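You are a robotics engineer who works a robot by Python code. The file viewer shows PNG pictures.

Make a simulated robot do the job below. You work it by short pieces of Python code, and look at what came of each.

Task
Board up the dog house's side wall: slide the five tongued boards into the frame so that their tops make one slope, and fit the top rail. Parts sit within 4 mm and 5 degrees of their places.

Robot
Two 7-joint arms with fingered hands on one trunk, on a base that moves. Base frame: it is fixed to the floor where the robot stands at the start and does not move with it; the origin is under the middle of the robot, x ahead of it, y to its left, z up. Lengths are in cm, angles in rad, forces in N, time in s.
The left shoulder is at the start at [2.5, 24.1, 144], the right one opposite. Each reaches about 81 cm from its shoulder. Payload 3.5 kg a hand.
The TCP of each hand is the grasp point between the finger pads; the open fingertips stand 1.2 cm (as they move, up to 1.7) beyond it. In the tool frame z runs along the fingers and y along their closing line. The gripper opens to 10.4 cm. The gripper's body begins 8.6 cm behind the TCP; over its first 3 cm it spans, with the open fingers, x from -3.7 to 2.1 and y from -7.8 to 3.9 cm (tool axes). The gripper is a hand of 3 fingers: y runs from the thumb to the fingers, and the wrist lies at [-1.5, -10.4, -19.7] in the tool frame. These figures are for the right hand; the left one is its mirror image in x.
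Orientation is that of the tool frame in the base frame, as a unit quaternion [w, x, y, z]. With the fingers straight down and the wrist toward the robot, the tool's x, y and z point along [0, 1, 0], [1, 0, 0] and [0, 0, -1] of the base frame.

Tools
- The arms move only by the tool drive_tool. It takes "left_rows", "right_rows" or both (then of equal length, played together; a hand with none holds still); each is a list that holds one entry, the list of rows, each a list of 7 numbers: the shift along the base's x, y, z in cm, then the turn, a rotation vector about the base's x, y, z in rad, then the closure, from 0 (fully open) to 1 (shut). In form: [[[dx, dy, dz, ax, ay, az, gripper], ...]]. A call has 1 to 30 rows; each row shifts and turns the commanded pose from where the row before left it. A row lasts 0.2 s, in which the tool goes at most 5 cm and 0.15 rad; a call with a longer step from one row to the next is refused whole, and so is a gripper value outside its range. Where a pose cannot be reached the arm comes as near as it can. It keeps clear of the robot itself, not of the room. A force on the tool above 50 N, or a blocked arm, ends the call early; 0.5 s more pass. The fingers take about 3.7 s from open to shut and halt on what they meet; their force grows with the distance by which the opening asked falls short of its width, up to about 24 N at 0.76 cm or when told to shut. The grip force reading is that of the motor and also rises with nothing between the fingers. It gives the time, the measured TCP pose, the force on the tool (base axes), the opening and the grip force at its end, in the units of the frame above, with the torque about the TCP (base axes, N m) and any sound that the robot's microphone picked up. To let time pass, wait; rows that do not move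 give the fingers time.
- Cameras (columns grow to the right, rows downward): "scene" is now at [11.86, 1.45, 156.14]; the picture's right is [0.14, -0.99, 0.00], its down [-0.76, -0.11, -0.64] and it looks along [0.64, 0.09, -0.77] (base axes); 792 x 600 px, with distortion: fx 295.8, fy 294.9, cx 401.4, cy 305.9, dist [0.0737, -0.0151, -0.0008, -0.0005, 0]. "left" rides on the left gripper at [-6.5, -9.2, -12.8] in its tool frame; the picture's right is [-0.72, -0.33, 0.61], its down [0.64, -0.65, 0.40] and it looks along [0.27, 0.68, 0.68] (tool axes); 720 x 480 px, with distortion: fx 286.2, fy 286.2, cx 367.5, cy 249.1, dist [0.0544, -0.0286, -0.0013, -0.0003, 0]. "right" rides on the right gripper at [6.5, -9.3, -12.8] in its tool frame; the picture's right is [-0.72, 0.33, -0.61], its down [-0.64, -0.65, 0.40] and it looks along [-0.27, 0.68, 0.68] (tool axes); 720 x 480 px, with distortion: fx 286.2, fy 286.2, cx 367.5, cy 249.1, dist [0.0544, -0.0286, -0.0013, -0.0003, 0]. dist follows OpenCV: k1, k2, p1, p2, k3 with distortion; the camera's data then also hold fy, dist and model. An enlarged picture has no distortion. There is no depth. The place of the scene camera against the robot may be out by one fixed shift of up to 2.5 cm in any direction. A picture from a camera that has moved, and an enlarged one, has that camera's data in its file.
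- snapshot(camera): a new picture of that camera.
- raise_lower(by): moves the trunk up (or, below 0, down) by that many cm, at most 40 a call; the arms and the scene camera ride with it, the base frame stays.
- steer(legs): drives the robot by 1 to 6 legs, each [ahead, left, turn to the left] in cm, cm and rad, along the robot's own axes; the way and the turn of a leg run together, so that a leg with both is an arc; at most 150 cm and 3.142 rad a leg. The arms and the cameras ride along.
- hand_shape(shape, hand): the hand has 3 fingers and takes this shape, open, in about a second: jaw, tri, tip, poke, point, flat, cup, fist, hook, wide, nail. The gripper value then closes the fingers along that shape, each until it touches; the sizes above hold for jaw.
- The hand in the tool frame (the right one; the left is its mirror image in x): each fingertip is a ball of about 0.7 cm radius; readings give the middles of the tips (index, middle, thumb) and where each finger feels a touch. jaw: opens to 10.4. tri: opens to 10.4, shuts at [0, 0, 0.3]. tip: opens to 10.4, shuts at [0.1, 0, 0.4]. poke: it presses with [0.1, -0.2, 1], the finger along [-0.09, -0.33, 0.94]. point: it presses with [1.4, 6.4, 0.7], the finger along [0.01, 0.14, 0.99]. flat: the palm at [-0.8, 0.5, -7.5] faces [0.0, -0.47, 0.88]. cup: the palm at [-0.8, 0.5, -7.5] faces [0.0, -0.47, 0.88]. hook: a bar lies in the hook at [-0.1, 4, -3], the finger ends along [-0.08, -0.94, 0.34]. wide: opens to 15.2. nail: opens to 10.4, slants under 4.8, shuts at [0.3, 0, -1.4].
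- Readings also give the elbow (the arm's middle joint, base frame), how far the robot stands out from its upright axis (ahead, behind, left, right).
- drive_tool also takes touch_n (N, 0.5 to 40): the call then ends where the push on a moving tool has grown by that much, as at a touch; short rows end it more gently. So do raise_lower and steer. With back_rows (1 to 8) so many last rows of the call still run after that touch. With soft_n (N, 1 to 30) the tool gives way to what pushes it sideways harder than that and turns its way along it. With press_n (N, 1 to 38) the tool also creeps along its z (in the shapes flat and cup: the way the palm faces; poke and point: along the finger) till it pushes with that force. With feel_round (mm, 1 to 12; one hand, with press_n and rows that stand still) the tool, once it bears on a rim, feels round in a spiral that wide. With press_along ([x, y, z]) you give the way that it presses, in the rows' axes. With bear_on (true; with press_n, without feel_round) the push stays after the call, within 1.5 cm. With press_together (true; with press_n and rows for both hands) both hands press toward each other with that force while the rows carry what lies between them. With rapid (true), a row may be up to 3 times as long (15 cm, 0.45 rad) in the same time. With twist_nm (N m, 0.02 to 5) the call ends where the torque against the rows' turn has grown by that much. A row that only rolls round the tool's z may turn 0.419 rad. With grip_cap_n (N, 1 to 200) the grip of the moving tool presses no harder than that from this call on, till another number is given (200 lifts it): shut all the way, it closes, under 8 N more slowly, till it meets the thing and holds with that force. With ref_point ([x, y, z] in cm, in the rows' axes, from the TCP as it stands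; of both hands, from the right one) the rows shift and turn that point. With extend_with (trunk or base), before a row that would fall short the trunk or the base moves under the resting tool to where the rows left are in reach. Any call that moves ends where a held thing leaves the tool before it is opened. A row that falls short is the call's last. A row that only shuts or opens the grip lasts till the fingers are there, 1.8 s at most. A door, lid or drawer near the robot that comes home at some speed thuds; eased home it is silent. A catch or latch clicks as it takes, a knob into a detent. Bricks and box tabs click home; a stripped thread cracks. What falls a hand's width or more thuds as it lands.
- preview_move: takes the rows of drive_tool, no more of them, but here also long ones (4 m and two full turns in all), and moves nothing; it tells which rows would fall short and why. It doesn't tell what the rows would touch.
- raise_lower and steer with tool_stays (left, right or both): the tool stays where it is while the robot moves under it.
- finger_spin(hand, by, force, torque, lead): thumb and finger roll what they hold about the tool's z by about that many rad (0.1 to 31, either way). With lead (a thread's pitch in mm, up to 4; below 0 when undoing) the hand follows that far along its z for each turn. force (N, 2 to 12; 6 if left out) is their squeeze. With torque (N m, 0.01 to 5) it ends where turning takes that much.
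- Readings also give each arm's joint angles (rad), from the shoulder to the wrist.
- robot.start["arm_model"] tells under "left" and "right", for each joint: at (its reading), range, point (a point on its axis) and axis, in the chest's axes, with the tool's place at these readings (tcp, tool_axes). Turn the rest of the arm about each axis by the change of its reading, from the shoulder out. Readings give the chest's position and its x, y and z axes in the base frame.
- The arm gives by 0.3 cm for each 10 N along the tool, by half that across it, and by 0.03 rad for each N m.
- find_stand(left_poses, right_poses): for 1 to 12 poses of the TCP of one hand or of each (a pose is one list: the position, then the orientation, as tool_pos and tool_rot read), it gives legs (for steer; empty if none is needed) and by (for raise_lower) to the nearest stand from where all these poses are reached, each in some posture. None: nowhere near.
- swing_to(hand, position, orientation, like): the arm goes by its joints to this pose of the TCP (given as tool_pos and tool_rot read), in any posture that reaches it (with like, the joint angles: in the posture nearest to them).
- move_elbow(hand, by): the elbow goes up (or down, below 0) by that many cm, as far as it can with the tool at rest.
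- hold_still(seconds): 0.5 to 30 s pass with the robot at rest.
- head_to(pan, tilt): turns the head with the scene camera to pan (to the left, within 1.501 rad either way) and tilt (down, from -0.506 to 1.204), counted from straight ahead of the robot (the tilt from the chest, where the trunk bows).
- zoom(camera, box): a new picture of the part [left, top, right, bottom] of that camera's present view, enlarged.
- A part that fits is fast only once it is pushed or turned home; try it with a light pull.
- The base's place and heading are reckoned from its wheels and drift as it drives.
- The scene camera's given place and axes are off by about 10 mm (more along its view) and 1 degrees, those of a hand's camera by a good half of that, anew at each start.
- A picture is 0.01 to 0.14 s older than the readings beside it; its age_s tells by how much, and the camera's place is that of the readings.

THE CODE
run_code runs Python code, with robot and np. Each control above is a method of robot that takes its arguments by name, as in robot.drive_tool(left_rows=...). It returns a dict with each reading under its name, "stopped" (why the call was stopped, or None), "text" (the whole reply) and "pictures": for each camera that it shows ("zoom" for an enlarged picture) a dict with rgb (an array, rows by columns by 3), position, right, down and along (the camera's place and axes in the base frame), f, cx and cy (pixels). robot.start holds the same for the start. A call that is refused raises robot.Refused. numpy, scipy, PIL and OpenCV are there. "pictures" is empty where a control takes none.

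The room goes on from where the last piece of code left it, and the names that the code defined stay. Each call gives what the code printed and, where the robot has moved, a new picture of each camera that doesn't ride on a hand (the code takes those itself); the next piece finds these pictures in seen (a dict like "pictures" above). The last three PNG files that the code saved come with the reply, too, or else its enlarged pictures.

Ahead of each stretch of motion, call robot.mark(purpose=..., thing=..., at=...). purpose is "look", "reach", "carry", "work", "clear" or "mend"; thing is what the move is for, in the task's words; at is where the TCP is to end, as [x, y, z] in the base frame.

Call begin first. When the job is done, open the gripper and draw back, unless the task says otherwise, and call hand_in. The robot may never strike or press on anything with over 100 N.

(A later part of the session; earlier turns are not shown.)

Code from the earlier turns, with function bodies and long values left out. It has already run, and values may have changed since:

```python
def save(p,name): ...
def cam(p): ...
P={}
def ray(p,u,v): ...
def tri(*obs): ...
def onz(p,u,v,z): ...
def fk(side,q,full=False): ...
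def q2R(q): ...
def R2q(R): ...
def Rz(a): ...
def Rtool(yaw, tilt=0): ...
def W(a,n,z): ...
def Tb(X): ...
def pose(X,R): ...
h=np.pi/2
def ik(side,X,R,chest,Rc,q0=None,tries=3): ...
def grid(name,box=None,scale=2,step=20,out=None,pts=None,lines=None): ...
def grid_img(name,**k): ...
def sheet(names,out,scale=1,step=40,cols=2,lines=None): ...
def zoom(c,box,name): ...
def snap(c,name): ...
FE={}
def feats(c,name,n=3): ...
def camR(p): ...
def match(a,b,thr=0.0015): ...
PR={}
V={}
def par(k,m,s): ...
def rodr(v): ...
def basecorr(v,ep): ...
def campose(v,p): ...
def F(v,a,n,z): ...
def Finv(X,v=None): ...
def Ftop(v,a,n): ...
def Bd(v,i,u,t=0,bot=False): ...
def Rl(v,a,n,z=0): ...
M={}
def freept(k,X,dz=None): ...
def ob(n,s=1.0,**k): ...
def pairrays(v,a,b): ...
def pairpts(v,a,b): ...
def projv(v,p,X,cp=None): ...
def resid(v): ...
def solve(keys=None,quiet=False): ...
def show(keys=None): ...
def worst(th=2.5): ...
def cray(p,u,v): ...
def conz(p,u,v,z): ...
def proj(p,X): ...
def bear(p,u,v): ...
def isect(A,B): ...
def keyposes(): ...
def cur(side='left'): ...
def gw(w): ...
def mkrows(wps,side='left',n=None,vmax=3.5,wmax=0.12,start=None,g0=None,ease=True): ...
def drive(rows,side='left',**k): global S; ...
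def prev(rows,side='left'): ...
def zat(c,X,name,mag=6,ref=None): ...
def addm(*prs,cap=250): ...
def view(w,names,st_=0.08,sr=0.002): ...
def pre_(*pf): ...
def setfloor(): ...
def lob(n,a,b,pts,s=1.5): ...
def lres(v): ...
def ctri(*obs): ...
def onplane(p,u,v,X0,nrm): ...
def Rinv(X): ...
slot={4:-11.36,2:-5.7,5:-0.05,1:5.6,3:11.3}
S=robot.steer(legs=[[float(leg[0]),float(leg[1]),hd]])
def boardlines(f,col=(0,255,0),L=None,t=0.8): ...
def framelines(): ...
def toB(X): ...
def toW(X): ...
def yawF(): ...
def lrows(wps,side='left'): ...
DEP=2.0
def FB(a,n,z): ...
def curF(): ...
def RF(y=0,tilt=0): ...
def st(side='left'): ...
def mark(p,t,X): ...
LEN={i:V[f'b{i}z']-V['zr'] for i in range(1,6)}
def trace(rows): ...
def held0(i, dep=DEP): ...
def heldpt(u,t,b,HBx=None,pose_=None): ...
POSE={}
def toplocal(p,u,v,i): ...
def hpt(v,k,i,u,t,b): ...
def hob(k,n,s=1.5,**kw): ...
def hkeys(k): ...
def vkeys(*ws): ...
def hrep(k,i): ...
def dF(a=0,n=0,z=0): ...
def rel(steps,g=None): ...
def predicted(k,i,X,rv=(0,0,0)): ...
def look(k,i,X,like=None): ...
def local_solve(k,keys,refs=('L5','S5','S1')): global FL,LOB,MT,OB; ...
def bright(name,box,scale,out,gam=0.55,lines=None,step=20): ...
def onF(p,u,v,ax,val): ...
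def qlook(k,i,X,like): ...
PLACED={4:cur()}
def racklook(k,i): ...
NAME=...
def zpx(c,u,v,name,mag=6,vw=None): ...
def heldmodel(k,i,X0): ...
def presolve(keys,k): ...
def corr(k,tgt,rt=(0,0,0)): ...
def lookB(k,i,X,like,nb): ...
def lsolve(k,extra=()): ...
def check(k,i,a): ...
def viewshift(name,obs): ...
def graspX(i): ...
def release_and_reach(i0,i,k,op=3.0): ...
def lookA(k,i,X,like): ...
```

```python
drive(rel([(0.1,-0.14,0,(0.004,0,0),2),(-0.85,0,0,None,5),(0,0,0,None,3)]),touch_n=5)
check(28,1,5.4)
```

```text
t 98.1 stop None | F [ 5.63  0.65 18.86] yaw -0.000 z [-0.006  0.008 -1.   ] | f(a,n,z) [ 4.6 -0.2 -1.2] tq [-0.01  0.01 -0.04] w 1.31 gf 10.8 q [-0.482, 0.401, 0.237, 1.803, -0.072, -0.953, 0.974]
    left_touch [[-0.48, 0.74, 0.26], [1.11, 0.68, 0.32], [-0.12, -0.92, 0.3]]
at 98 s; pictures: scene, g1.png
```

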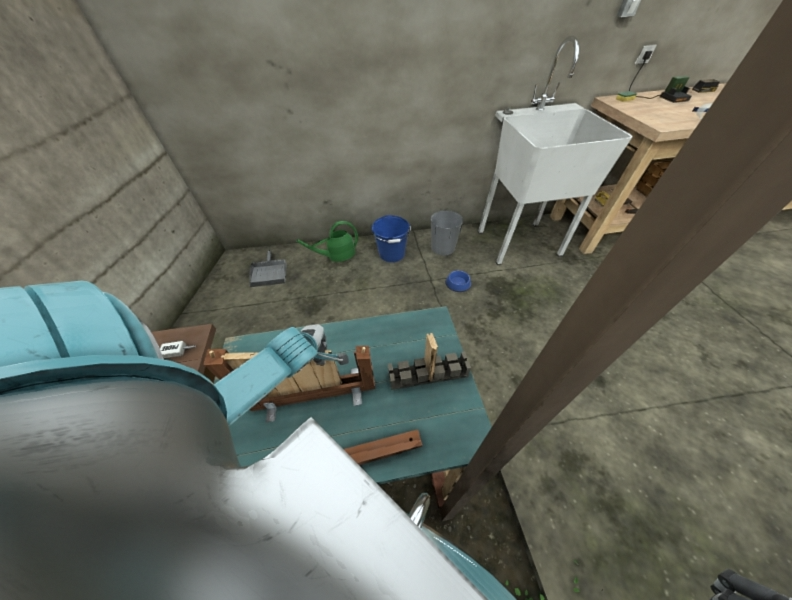

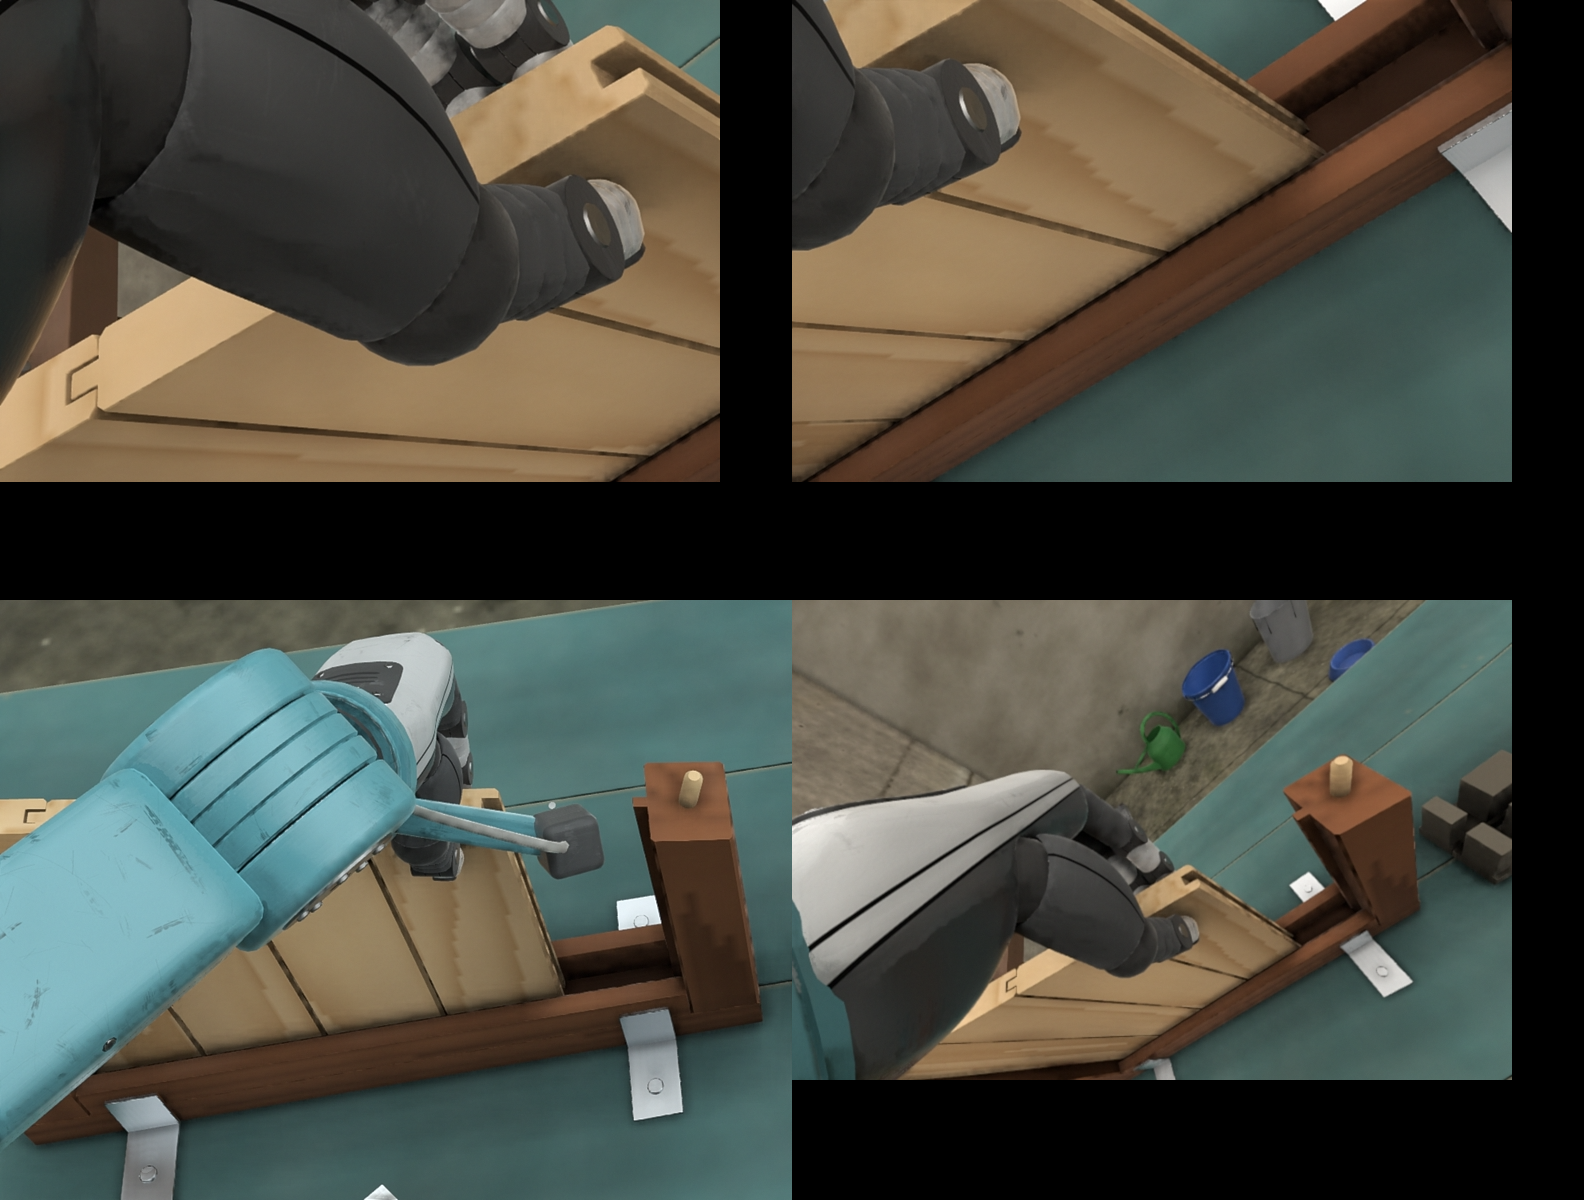

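```python
drive(rel([(0,0,-0.55,None,4),(0,0,0,None,2)]),touch_n=5)
PLACED[1]=cur()
def graspX(i): return toB(Bd(V,i,0))+dF(0.05,0.1,-DEP+0.15)
release_and_reach(1,3,29)
zat('scene',F(V,8,0,14),'s29_G',6);grid('s29_G',[100,100,620,460],2.7,out='g2.png')
```

```text
t 99.6 stop None | F [ 5.6   0.64 18.46] yaw -0.000 z [-0.007  0.01  -1.   ] | f(a,n,z) [ 3.5 -0.8  3.3] tq [-0.03 -0.01  0.03] w 1.24 gf 9.8 q [-0.475, 0.398, 0.236, 1.787, -0.079, -0.942, 0.976]
    left_touch [[-0.62, 0.66, 0.27], [1.15, 0.65, 0.42], [0.11, -0.93, 0.29]]
t 101.8 stop None | F [ 5.63  0.63 18.49] yaw -0.000 z [-0.009  0.009 -1.   ] | f(a,n,z) [0.2 0.  0.2] tq [-0.    0.04  0.  ] w 2.87 gf 0.0 q [-0.473, 0.396, 0.234, 1.791, -0.08, -0.946, 0.974]
every row is in reach
t 107.1 stop None | F [34.17  0.23 16.07] yaw -1.573 z [ 0.001  0.004 -1.   ] | f(a,n,z) [0.8 0.8 0.5] tq [-0.02  0.01 -0.03] w 2.88 gf 0.1 q [0.452, 0.539, -0.595, 0.944, 1.288, -0.695, -0.939]
[-0.274 -0.185 -0.299]
at 107 s; pictures: scene, g1.png, g2.png
```

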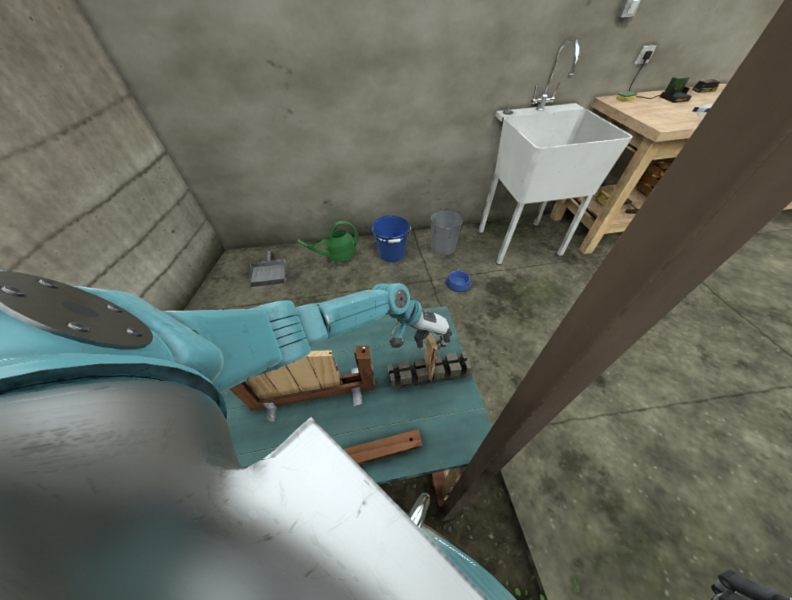

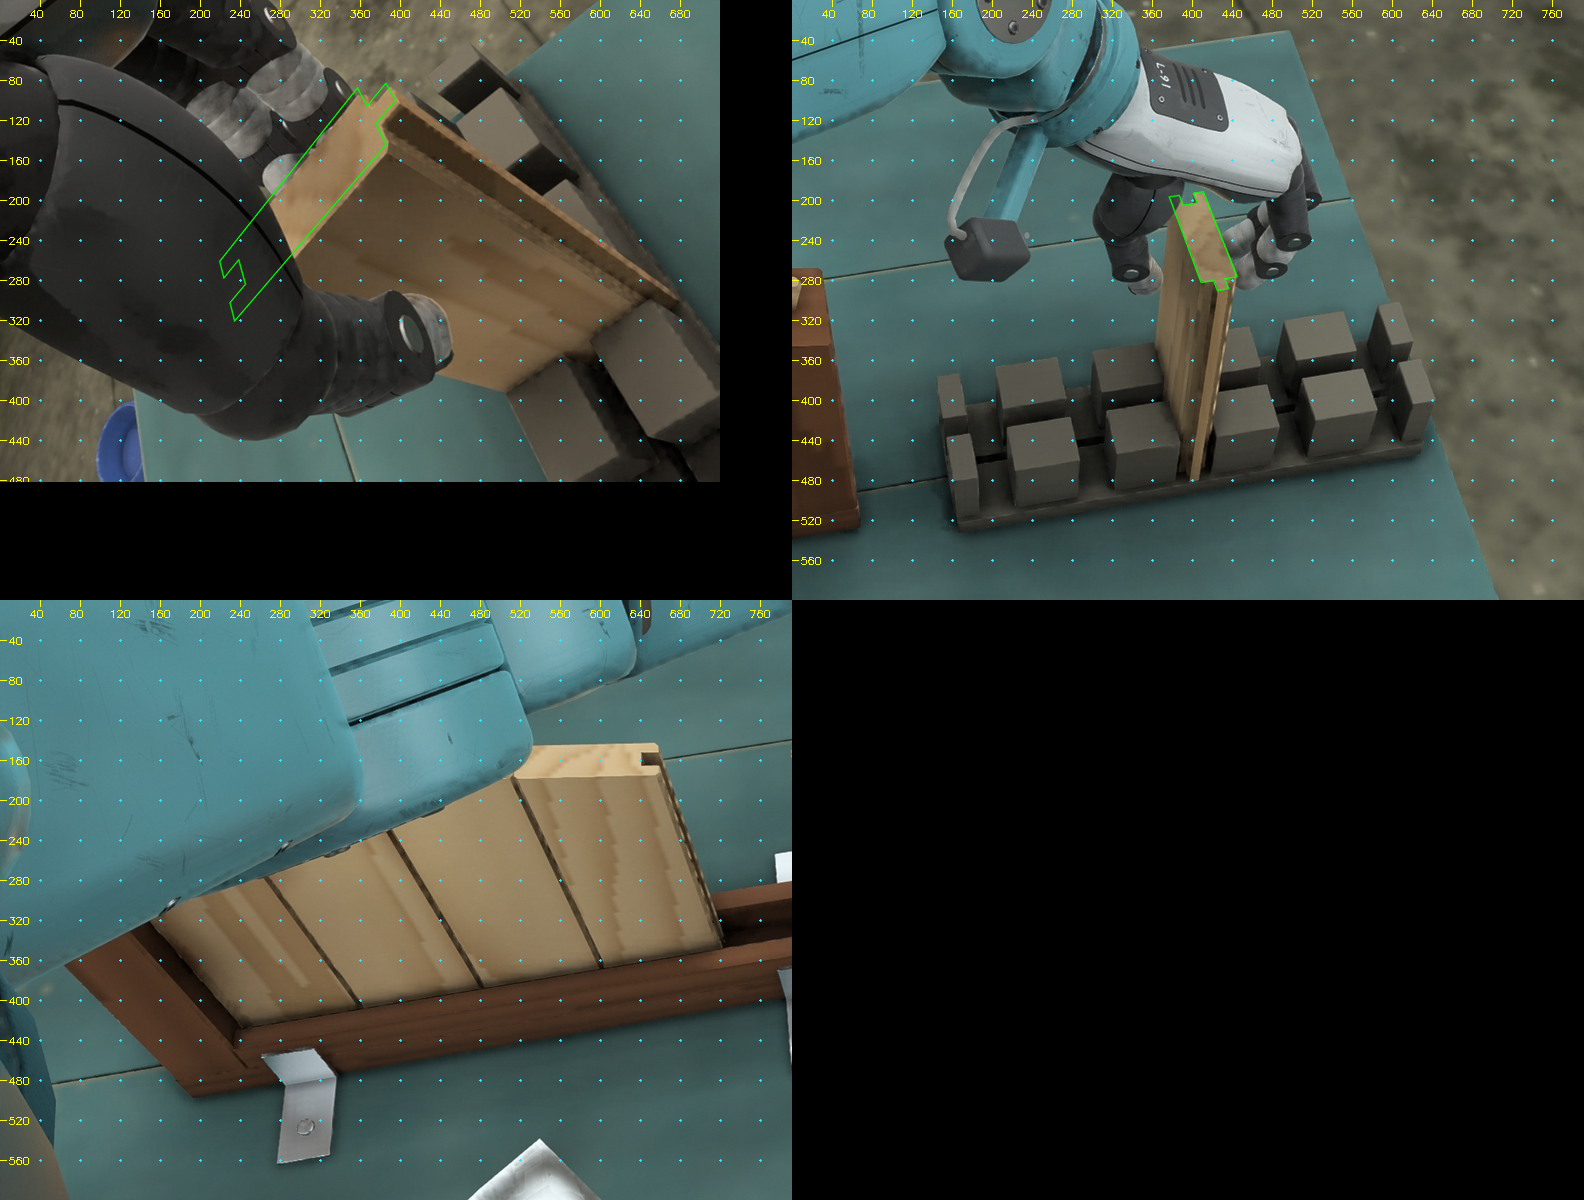

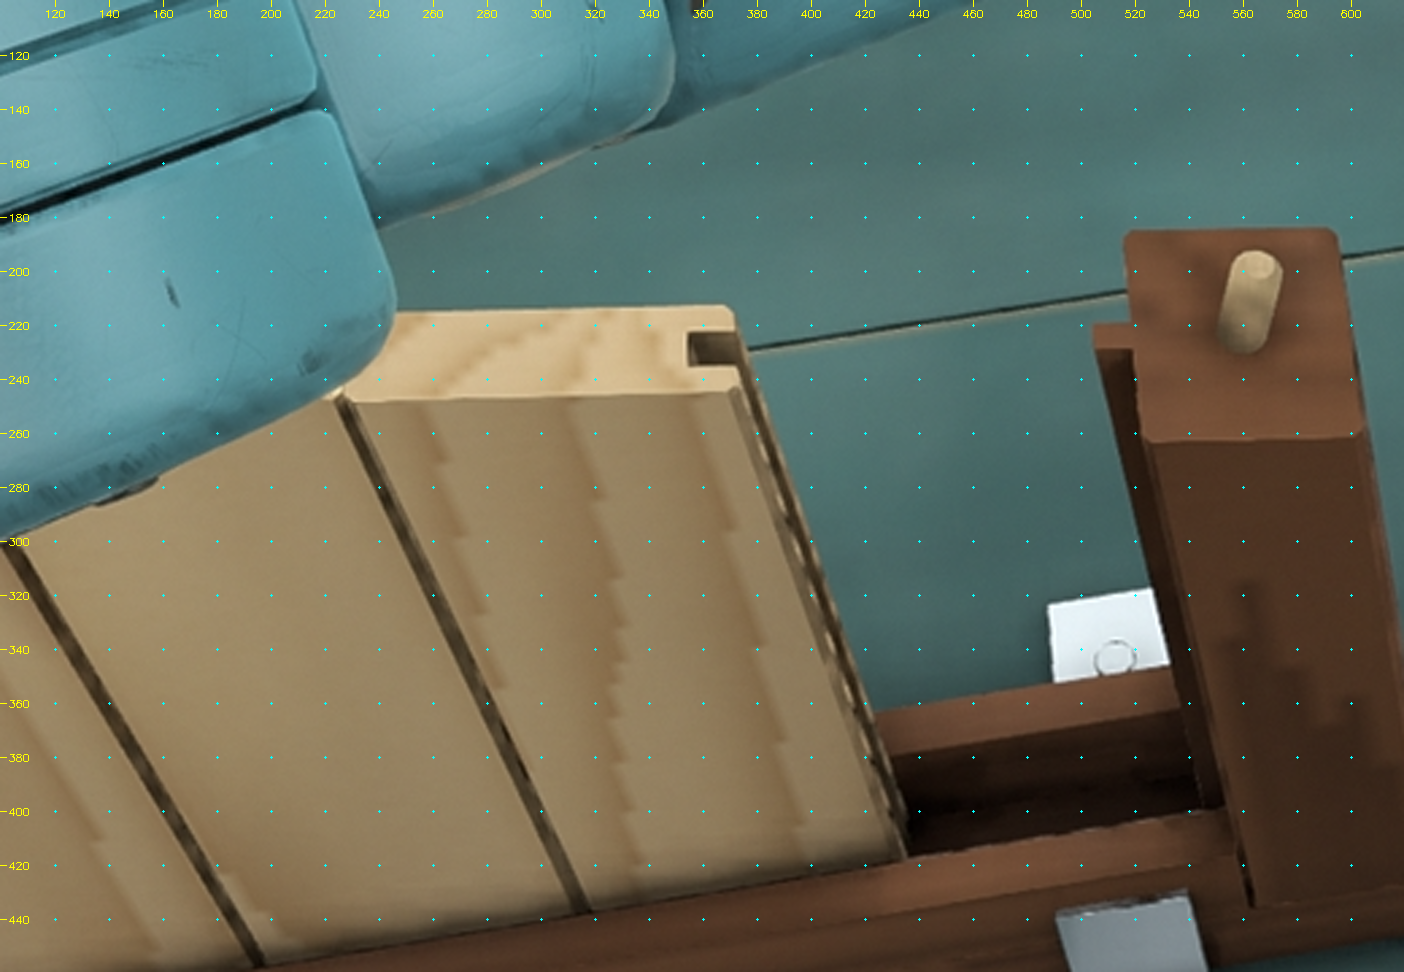

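```python
drive(rel([(0.2,0,0,None,1)],gw(2.3))+[[0,0,0,0,0,0,1.0]],grip_cap_n=10)
c=curF();hang=c[2]-(V['zr']-V['zt']);print(hang);slot[3]=11.25
wps=[(FB(c[0],c[1],c[2]+6.0),None,1),(FB(c[0]-3,0.3,c[2]+14),RF(-h-0.3),1),(FB(22,0.3,hang+23),RF(-h-0.95),1),(FB(13.5,0.3,hang+23),RF(-2*h+0.1),1),(FB(10.9,0.35,hang+21.3),RF(-2*h),1)]
rows=mkrows(wps,n=22);t=robot.preview_move(left_rows=[rows])['text'];print(t);trace(rows)
def lookC(k,i,X,like):
    predicted(k,i,X);r=f'l{k}';snap('left',r);hp=lambda u,t,b:hpt(V,k,i,u,t,b)
    view(f'L{k}',[r],0.4,0.005)
    for a,b in zip(vkeys(f'L{k}'),vkeys(like)): V[a]=V[b];PR[a]=(V[b],0.3 if '_t' in a else 0.003)
    zat('left',Ftop(V,11.5,0),r+'_a',5,r);zat('left',hp(3,0,0),r+'_c',4,r);zat('left',Ftop(V,-3,0),r+'_p',4,r);zat('left',M['k3'](V),r+'_k',5,r)
    zat('scene',Ftop(V,11,0)+[0,0,5],f's{k}_b',6)
    for n in pre_(r): P[n]['vw']=f'L{k}'
    view(f'S{k}',pre_(f's{k}'),0.05,0.001);POSE[k]=cur()
    return framelines()+boardlines(hp,(255,0,0),1)
if S['left_grasp_force']>7 and len(S.get('left_touch',[]))==3 and 'short' not in t:
    mark('carry',NAME[3],FB(slot[3],0,hang+2.2));drive(rows)
    LN=lookC(30,3,curF()+[0.35,-0.35,LEN[3]-hang],'L19')
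    sheet(['l30_a','l30_c','l30_p','l30_k'],'g1.png');sheet(['l30_a','l30_c','s30_b','l30'],'g2.png',lines=LN);grid('s30_b',[200,20,560,460],3,out='g3.png')
```

```text
t 108.8 stop None | F [34.37  0.27 16.21] yaw -1.571 z [ 0.     0.006 -1.   ] | f(a,n,z) [ 0.1 -0.8  0.3] tq [-0.06  0.01 -0.03] w 1.33 gf 10.3 q [0.456, 0.536, -0.597, 0.946, 1.283, -0.696, -0.93]
    left_touch [[-0.57, 0.77, 0.46], [1.12, 0.78, 0.34], [-0.04, -0.83, 0.3]]
15.038751222456028
every row is in reach
left fingertips at the last pose, as now bent (base frame): [[46.6, 24.7, 108.1], [47.7, 23.4, 108.1], [49.0, 26.1, 108.2]]
[34.4  0.3 17.1] -1.57; [34.4  0.3 18.9] -1.57; [34.4  0.3 21.4] -1.57; [34.2  0.3 24. ] -1.59; [33.3  0.3 26.6] -1.68; [32.1  0.3 29. ] -1.80; [31.   0.3 30.7] -1.90; [29.9  0.3 32.3] -1.99; [28.7  0.3 33.8] -2.08; [27.4  0.3 35.1] -2.17; [26.1  0.3 36.3] -2.26; [24.7  0.3 37.2] -2.35; [23.3  0.3 37.8] -2.44; [21.9  0.3 38. ] -2.52; [20.6  0.3 38. ] -2.61; [19.3  0.3 38. ] -2.70; [17.9  0.3 38. ] -2.79; [16.5  0.3 38. ] -2.88; [14.9  0.3 38. ] -2.97; [13.1  0.3 38. ] -3.06; [11.7  0.3 37. ] -3.11; [10.9  0.4 36.3] -3.14; 
t 113.6 stop None | F [10.76  0.33 36.21] yaw -3.139 z [ 0.001  0.003 -1.   ] | f(a,n,z) [ 0.2 -0.6 -1.2] tq [ 0.01 -0.01  0.01] w 1.3 gf 10.1 q [0.443, 1.161, -0.539, 1.424, 1.742, -1.819, -2.157]
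    left_touch [[-0.58, 0.75, 0.37], [1.09, 0.8, 0.42], [0.03, -0.79, 0.26]]
at 114 s; pictures: scene, g1.png, g2.png, g3.png
```

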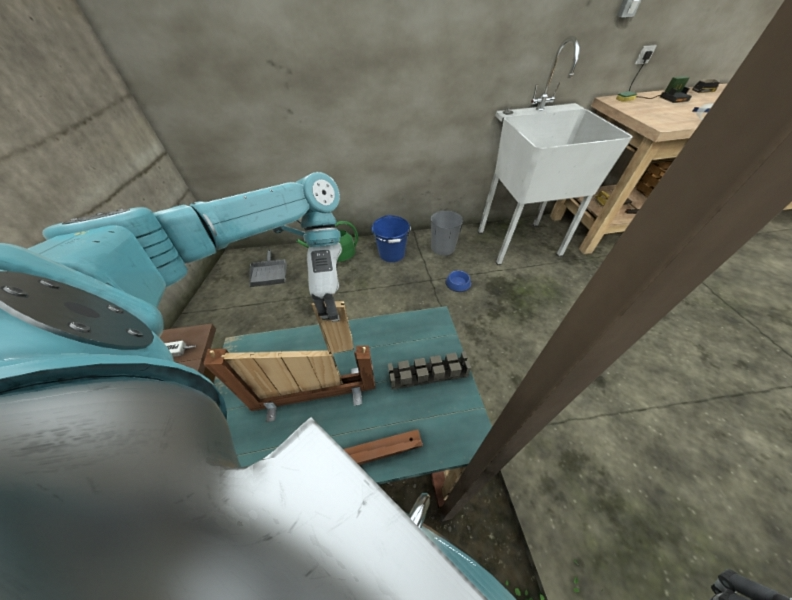

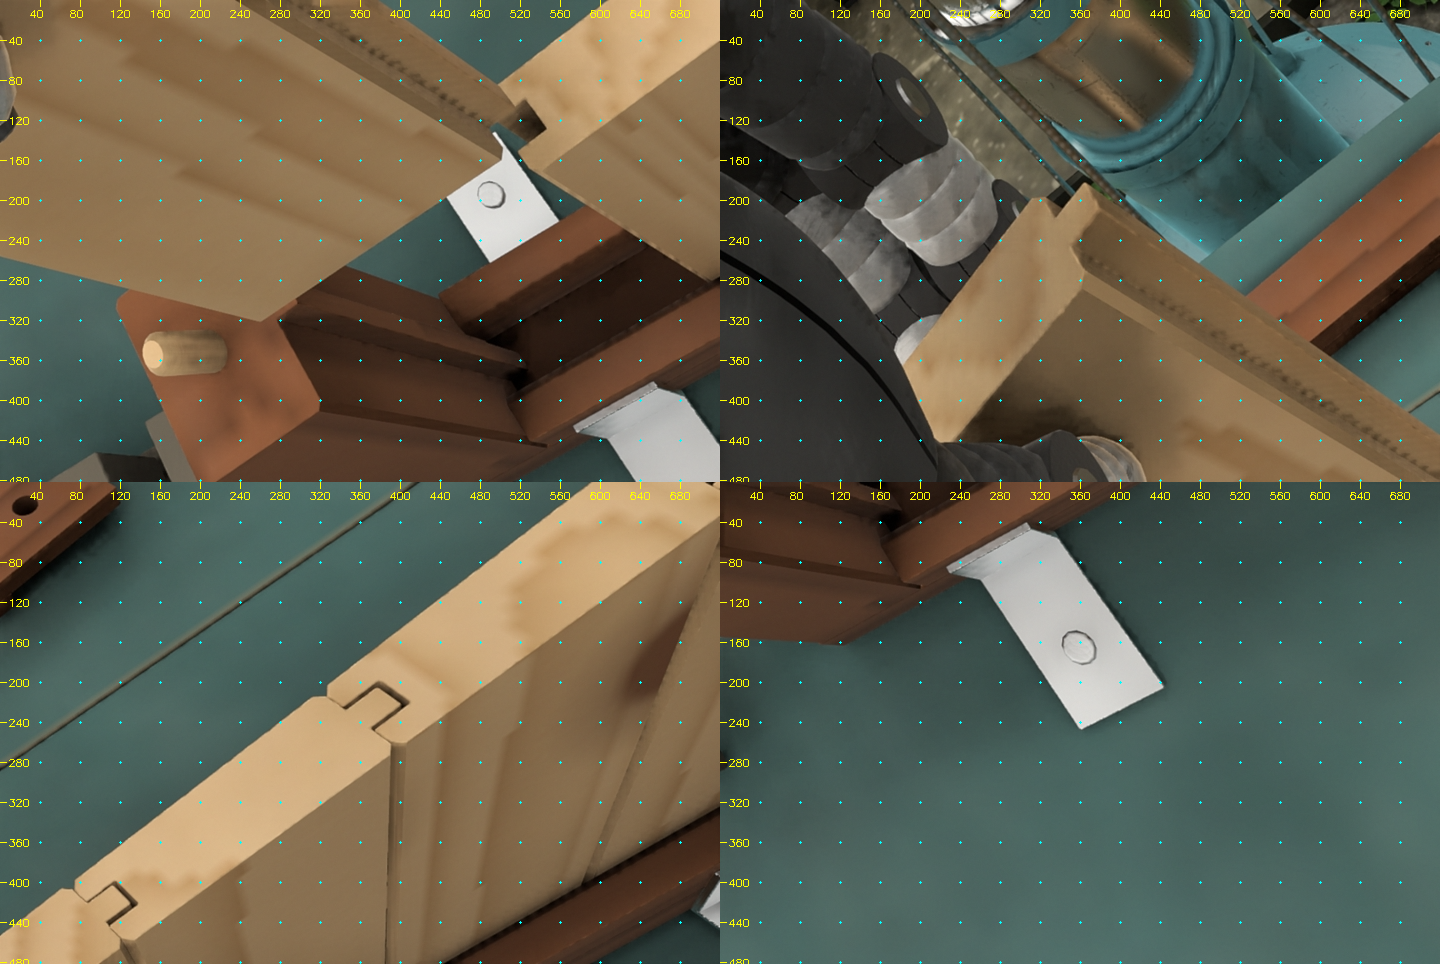

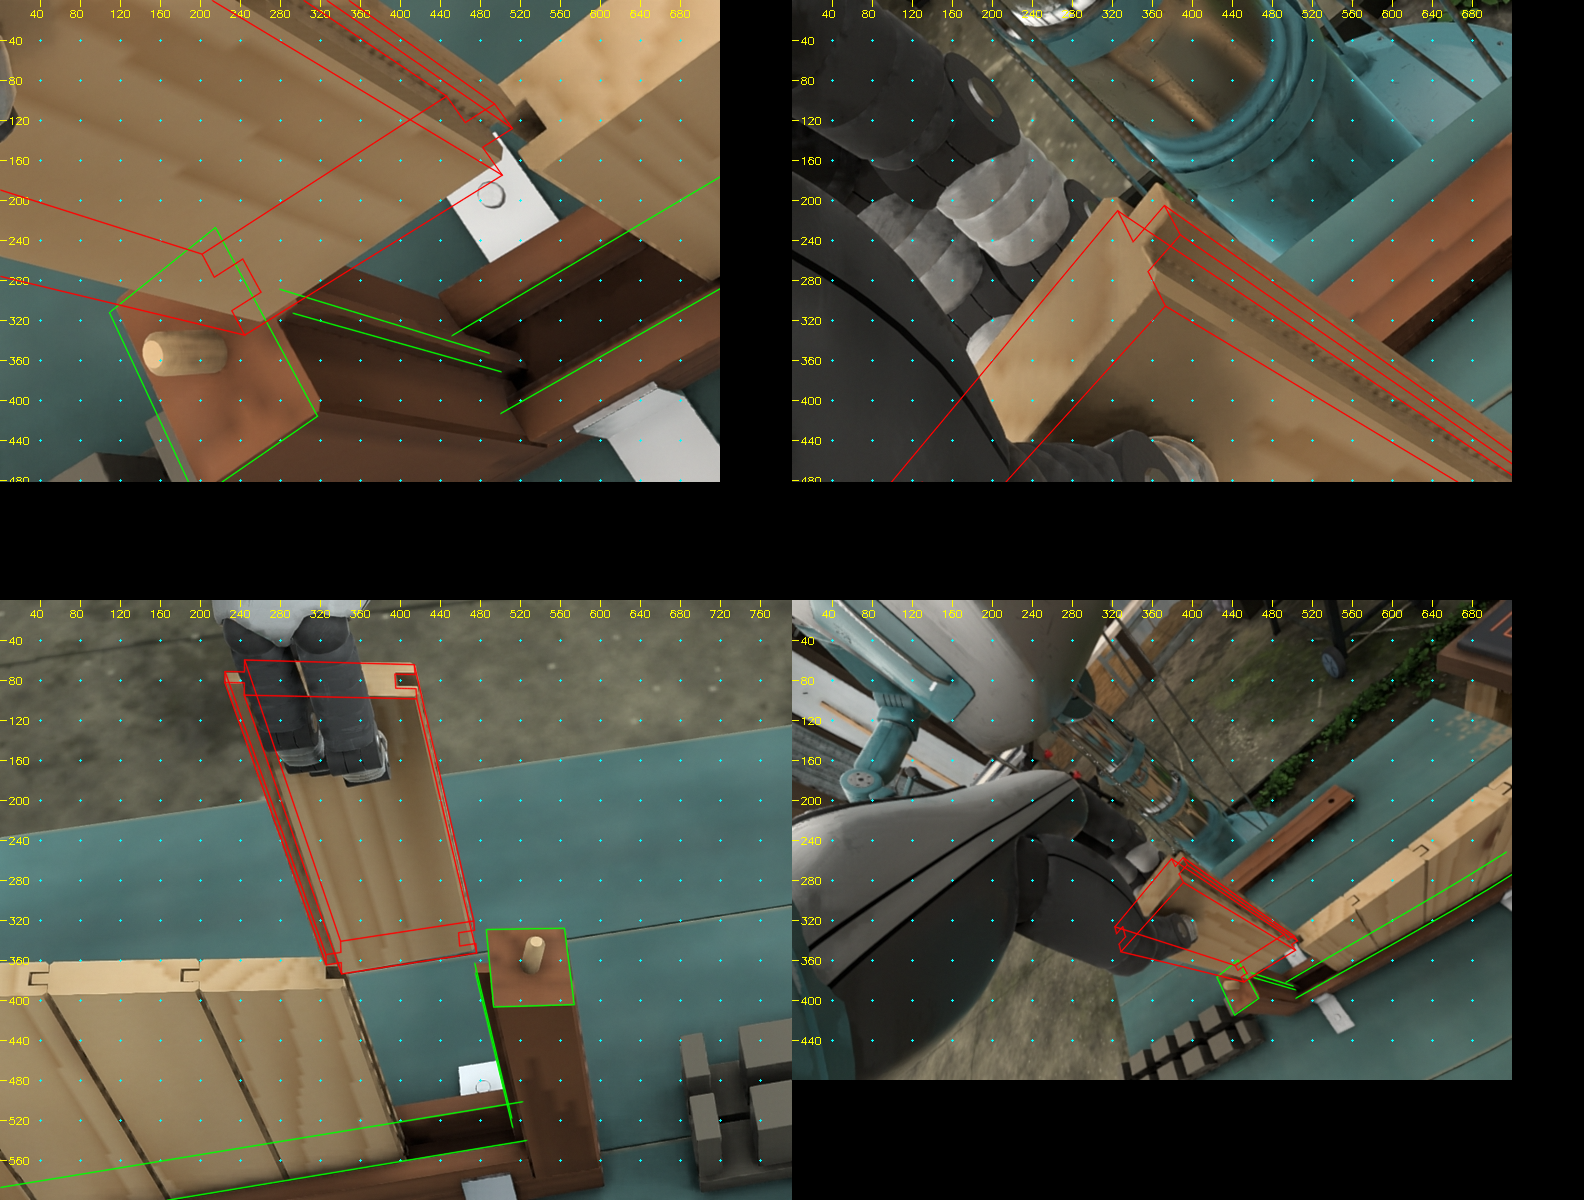

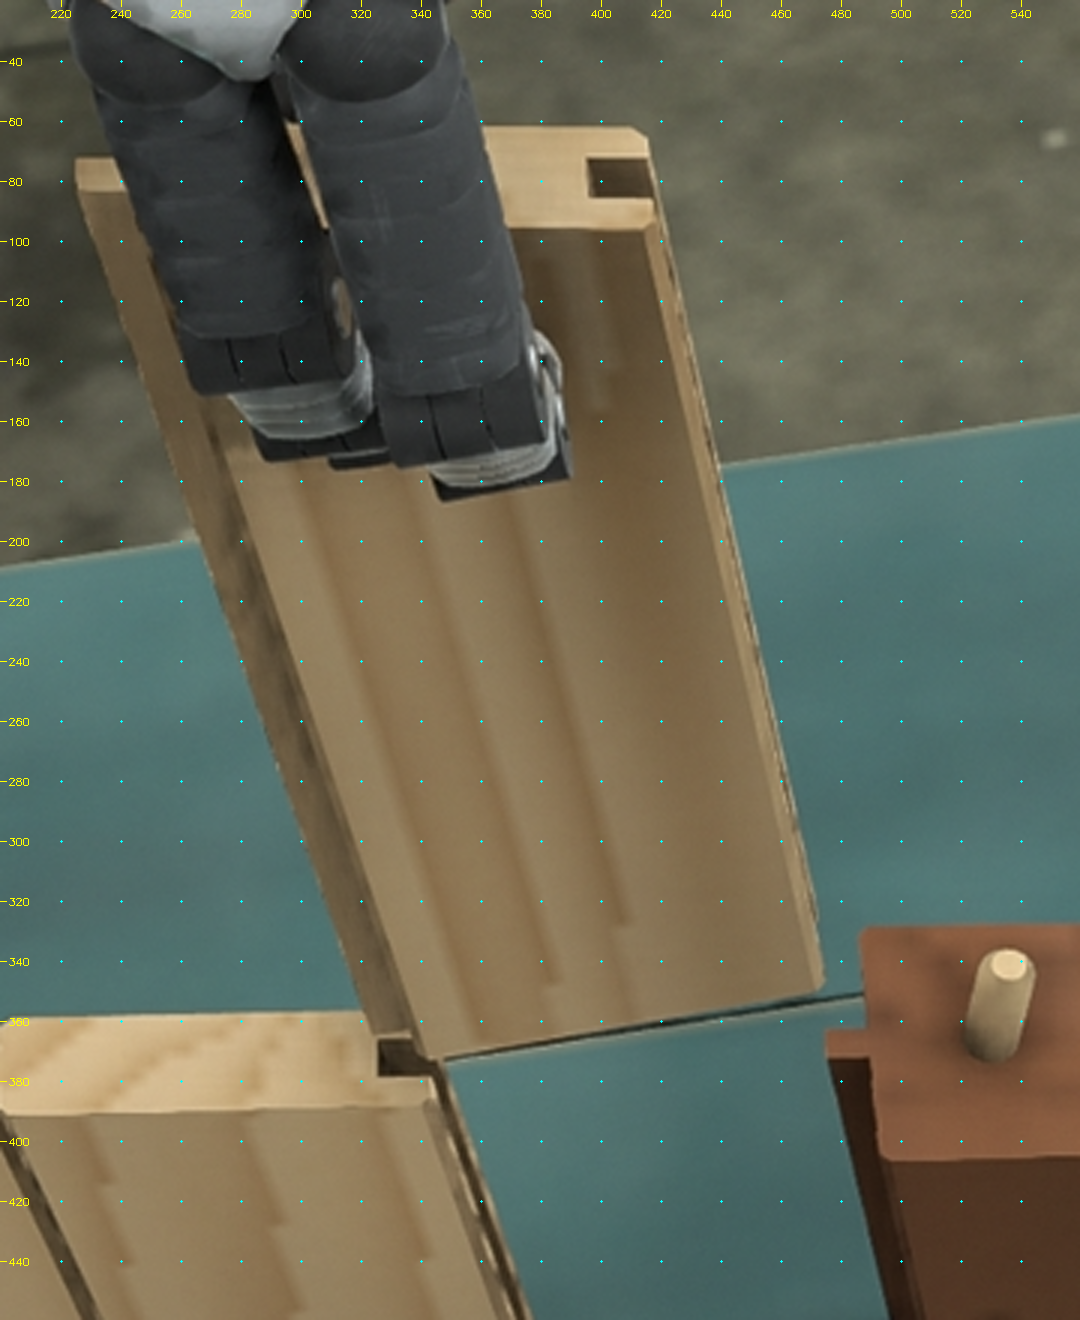

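```python
heldmodel('p1',1,[5.4,0,20.68]);PR['hp1t2']=(20.675,0.02);PR['hp1r1']=(0,0.002);PR['hp1r0']=(0,0.005)
hob(30,'l30_a',2,bLf=(502,160),bRf=(261,322),bttf=(515,117))
hob('p1','l30_a',2,tgbn=(525,99),tgbf=(547,128),tgmf=(519,150));ob('l30_a',1.5,Rd=(154,354));ob('l30_a',3,Rif=(323,406))
hob(30,'l30_c',2,tttn=(366,181),tttf=(383,207));lob('l30_c','h30tRn','h30tLn',[(182,368),(315,199)],2);lob('l30_c','h30tRf','h30tLf',[(226,442),(365,289)],2)
ob('l30_p',1.5,railLh=(25,24));hob('p1','l30_p',2,tttn=(112,405),tttf=(131,422));ob('l30_k',1.5,k4=(444,205),k3=(361,247))
hob(30,'s30_b',0.8,tgbf=(395,72),tgbn=(396,85.5),tgmf=(416,72.3),tgmn=(417.3,86),tttf=(224.7,72.3),tttn=(225,83),bLn=(342.5,373),bRn=(472,349.7),bttn=(324,365));lob('s30_b','h30tRf','h30tLf',[(360,61.5),(410,62)],0.8);lob('s30_b','h30tRn','h30tLn',[(370,95.5),(414,96.3)],0.8)
hob('p1','s30_b',0.8,tgbf=(325.3,366),tgbn=(325.7,378.7),tgmn=(343.5,378.3),tttf=(184,371.5),tttn=(183.5,381.5));ob('s30_b',0.8,Rd=(536,341.5),Rt=(475.5,367.7),k4=(459,466.5))
lsolve(30,hkeys('p1'));hrep(30,3);hrep('p1',1)
print('post tongue',[Finv(onplane(p,u,v,Ftop(V,0,0),F(V,0.25,0,1)-F(V,0,0,0))).round(2) for p,u,v in [('s30_b',475,363),('s30_b',475.7,372.5),('l27_p',174,364),('l27_p',192,385),('l27_p',210,342),('l27_p',235,362),('l30_a',298,303),('l30_a',277,319)]])
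bright('l30_a',[420,60,600,200],6,'g1.png',0.7,step=10,lines=boardlines(lambda u,t,b:hpt(V,30,3,u,t,b),(255,0,0),1)+boardlines(lambda u,t,b:hpt(V,'p1',1,u,t,b)));bright('l30_a',[420,60,600,200],6,'g2.png',0.7,step=10)
```

```text
cost 11.078571136934876 96
cost 11.078571136474814 96
l30_a h30bttf [ 1.385 -7.353]
h30t0 11.157(0.024), h30t1 -0.108(0.032), h30t2 38.350(0.029), h30r0 0.006(0.001), h30r1 0.006(0.001), h30r2 0.030(0.004)
tongue top [ 7.77 -0.21 39.22]
groove top [13.93 -0.02 37.64]
tongue bottom [ 7.66 -0.12 21.32]
groove bottom [13.82  0.07 21.28]
hp1t0 5.421(0.021), hp1t1 0.006(0.022), hp1t2 20.672(0.018), hp1r0 -0.000(0.005), hp1r1 -0.000(0.002), hp1r2 0.004(0.005)
tongue top [ 2.03 -0.01 21.52]
groove top [ 8.2   0.02 19.98]
tongue bottom [ 2.04 -0.01  2.19]
groove bottom [8.21 0.01 2.19]
post tongue [array([13.6 ,  0.22, 18.78]), array([13.59, -0.26, 18.78]), array([13.58,  0.2 , 18.78]), array([13.55, -0.26, 18.79]), array([14.14,  0.21, 18.64]), array([14.17, -0.28, 18.63]), array([13.6 ,  0.23, 18.78]), array([14.18,  0.24, 18.63])]
at 114 s; pictures: g1.png, g2.png
```

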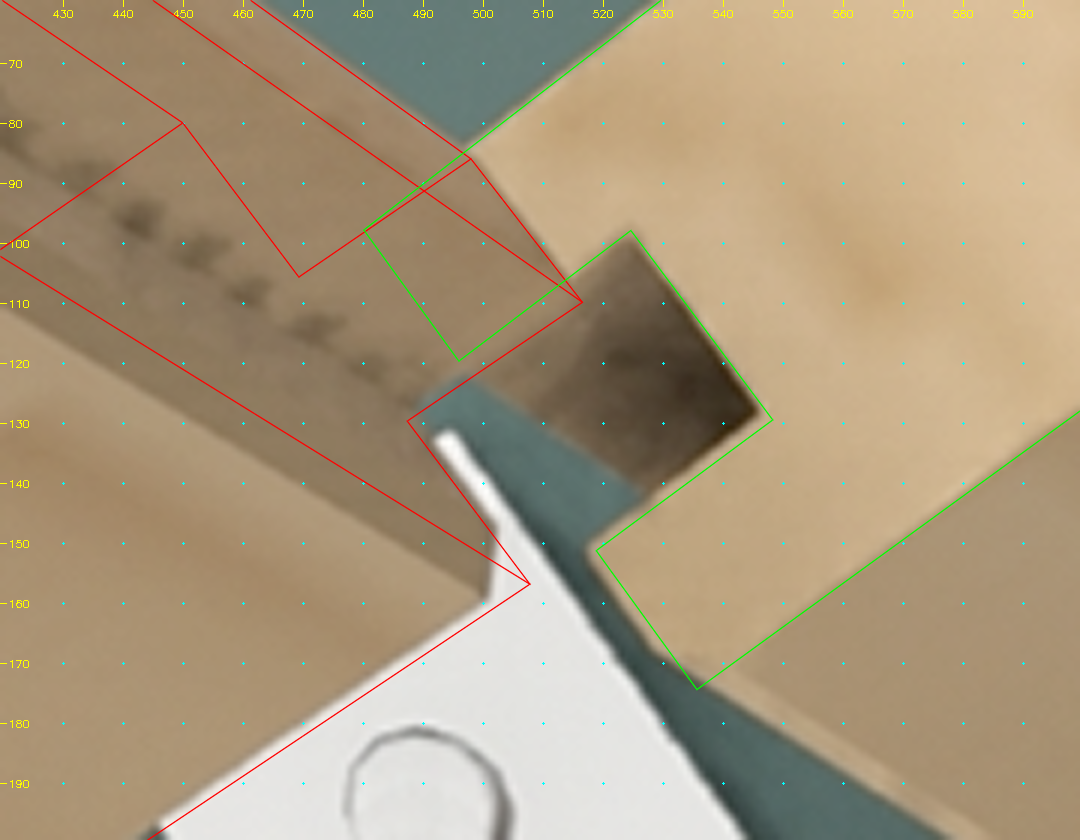

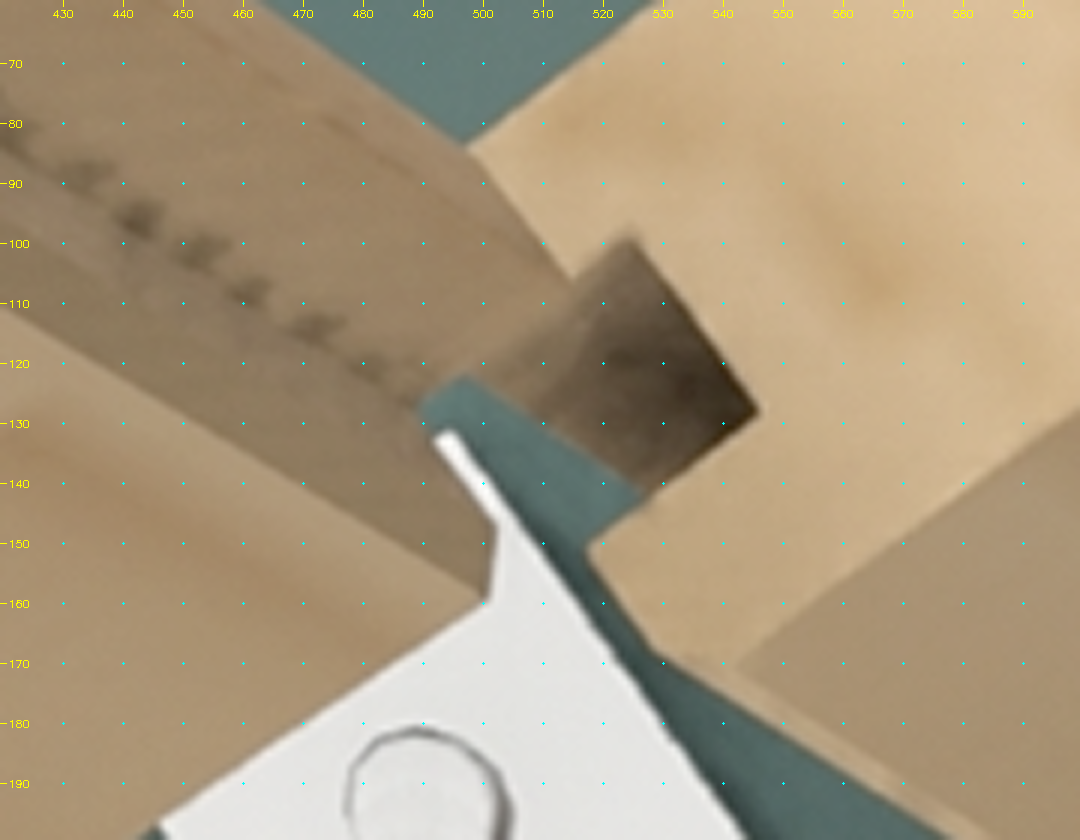

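```python
d,rv=corr(30,[11.2,0.0,LEN[3]+20.45],(0,0,-0.006));print(d,rv)
drive(rel([(*d,rv,3)]))
LN=lookC(31,3,[11.2,0,LEN[3]+20.45],'L30')
sheet(['l31_a','l31_c','l31_p','l31_k'],'g1.png');bright('l31_a',[220,60,600,380],3.3,'g2.png',0.7);grid('s31_b',[200,40,560,420],3.3,out='g3.png')
```

```text
[ 0.056  0.097 -0.848] [-0.006 -0.006 -0.036]
t 114.6 stop None | F [10.97  0.38 35.45] yaw -3.180 z [ 0.008 -0.009 -1.   ] | f(a,n,z) [ 0.1 -0.1 -0.3] tq [-0.02  0.03  0.  ] w 1.29 gf 10.2 q [0.466, 1.127, -0.559, 1.382, 1.71, -1.841, -2.211]
    left_touch [[-0.6, 0.83, 0.45], [1.08, 0.82, 0.44], [0.01, -0.82, 0.27]]
at 115 s; pictures: scene, g1.png, g2.png, g3.png
```

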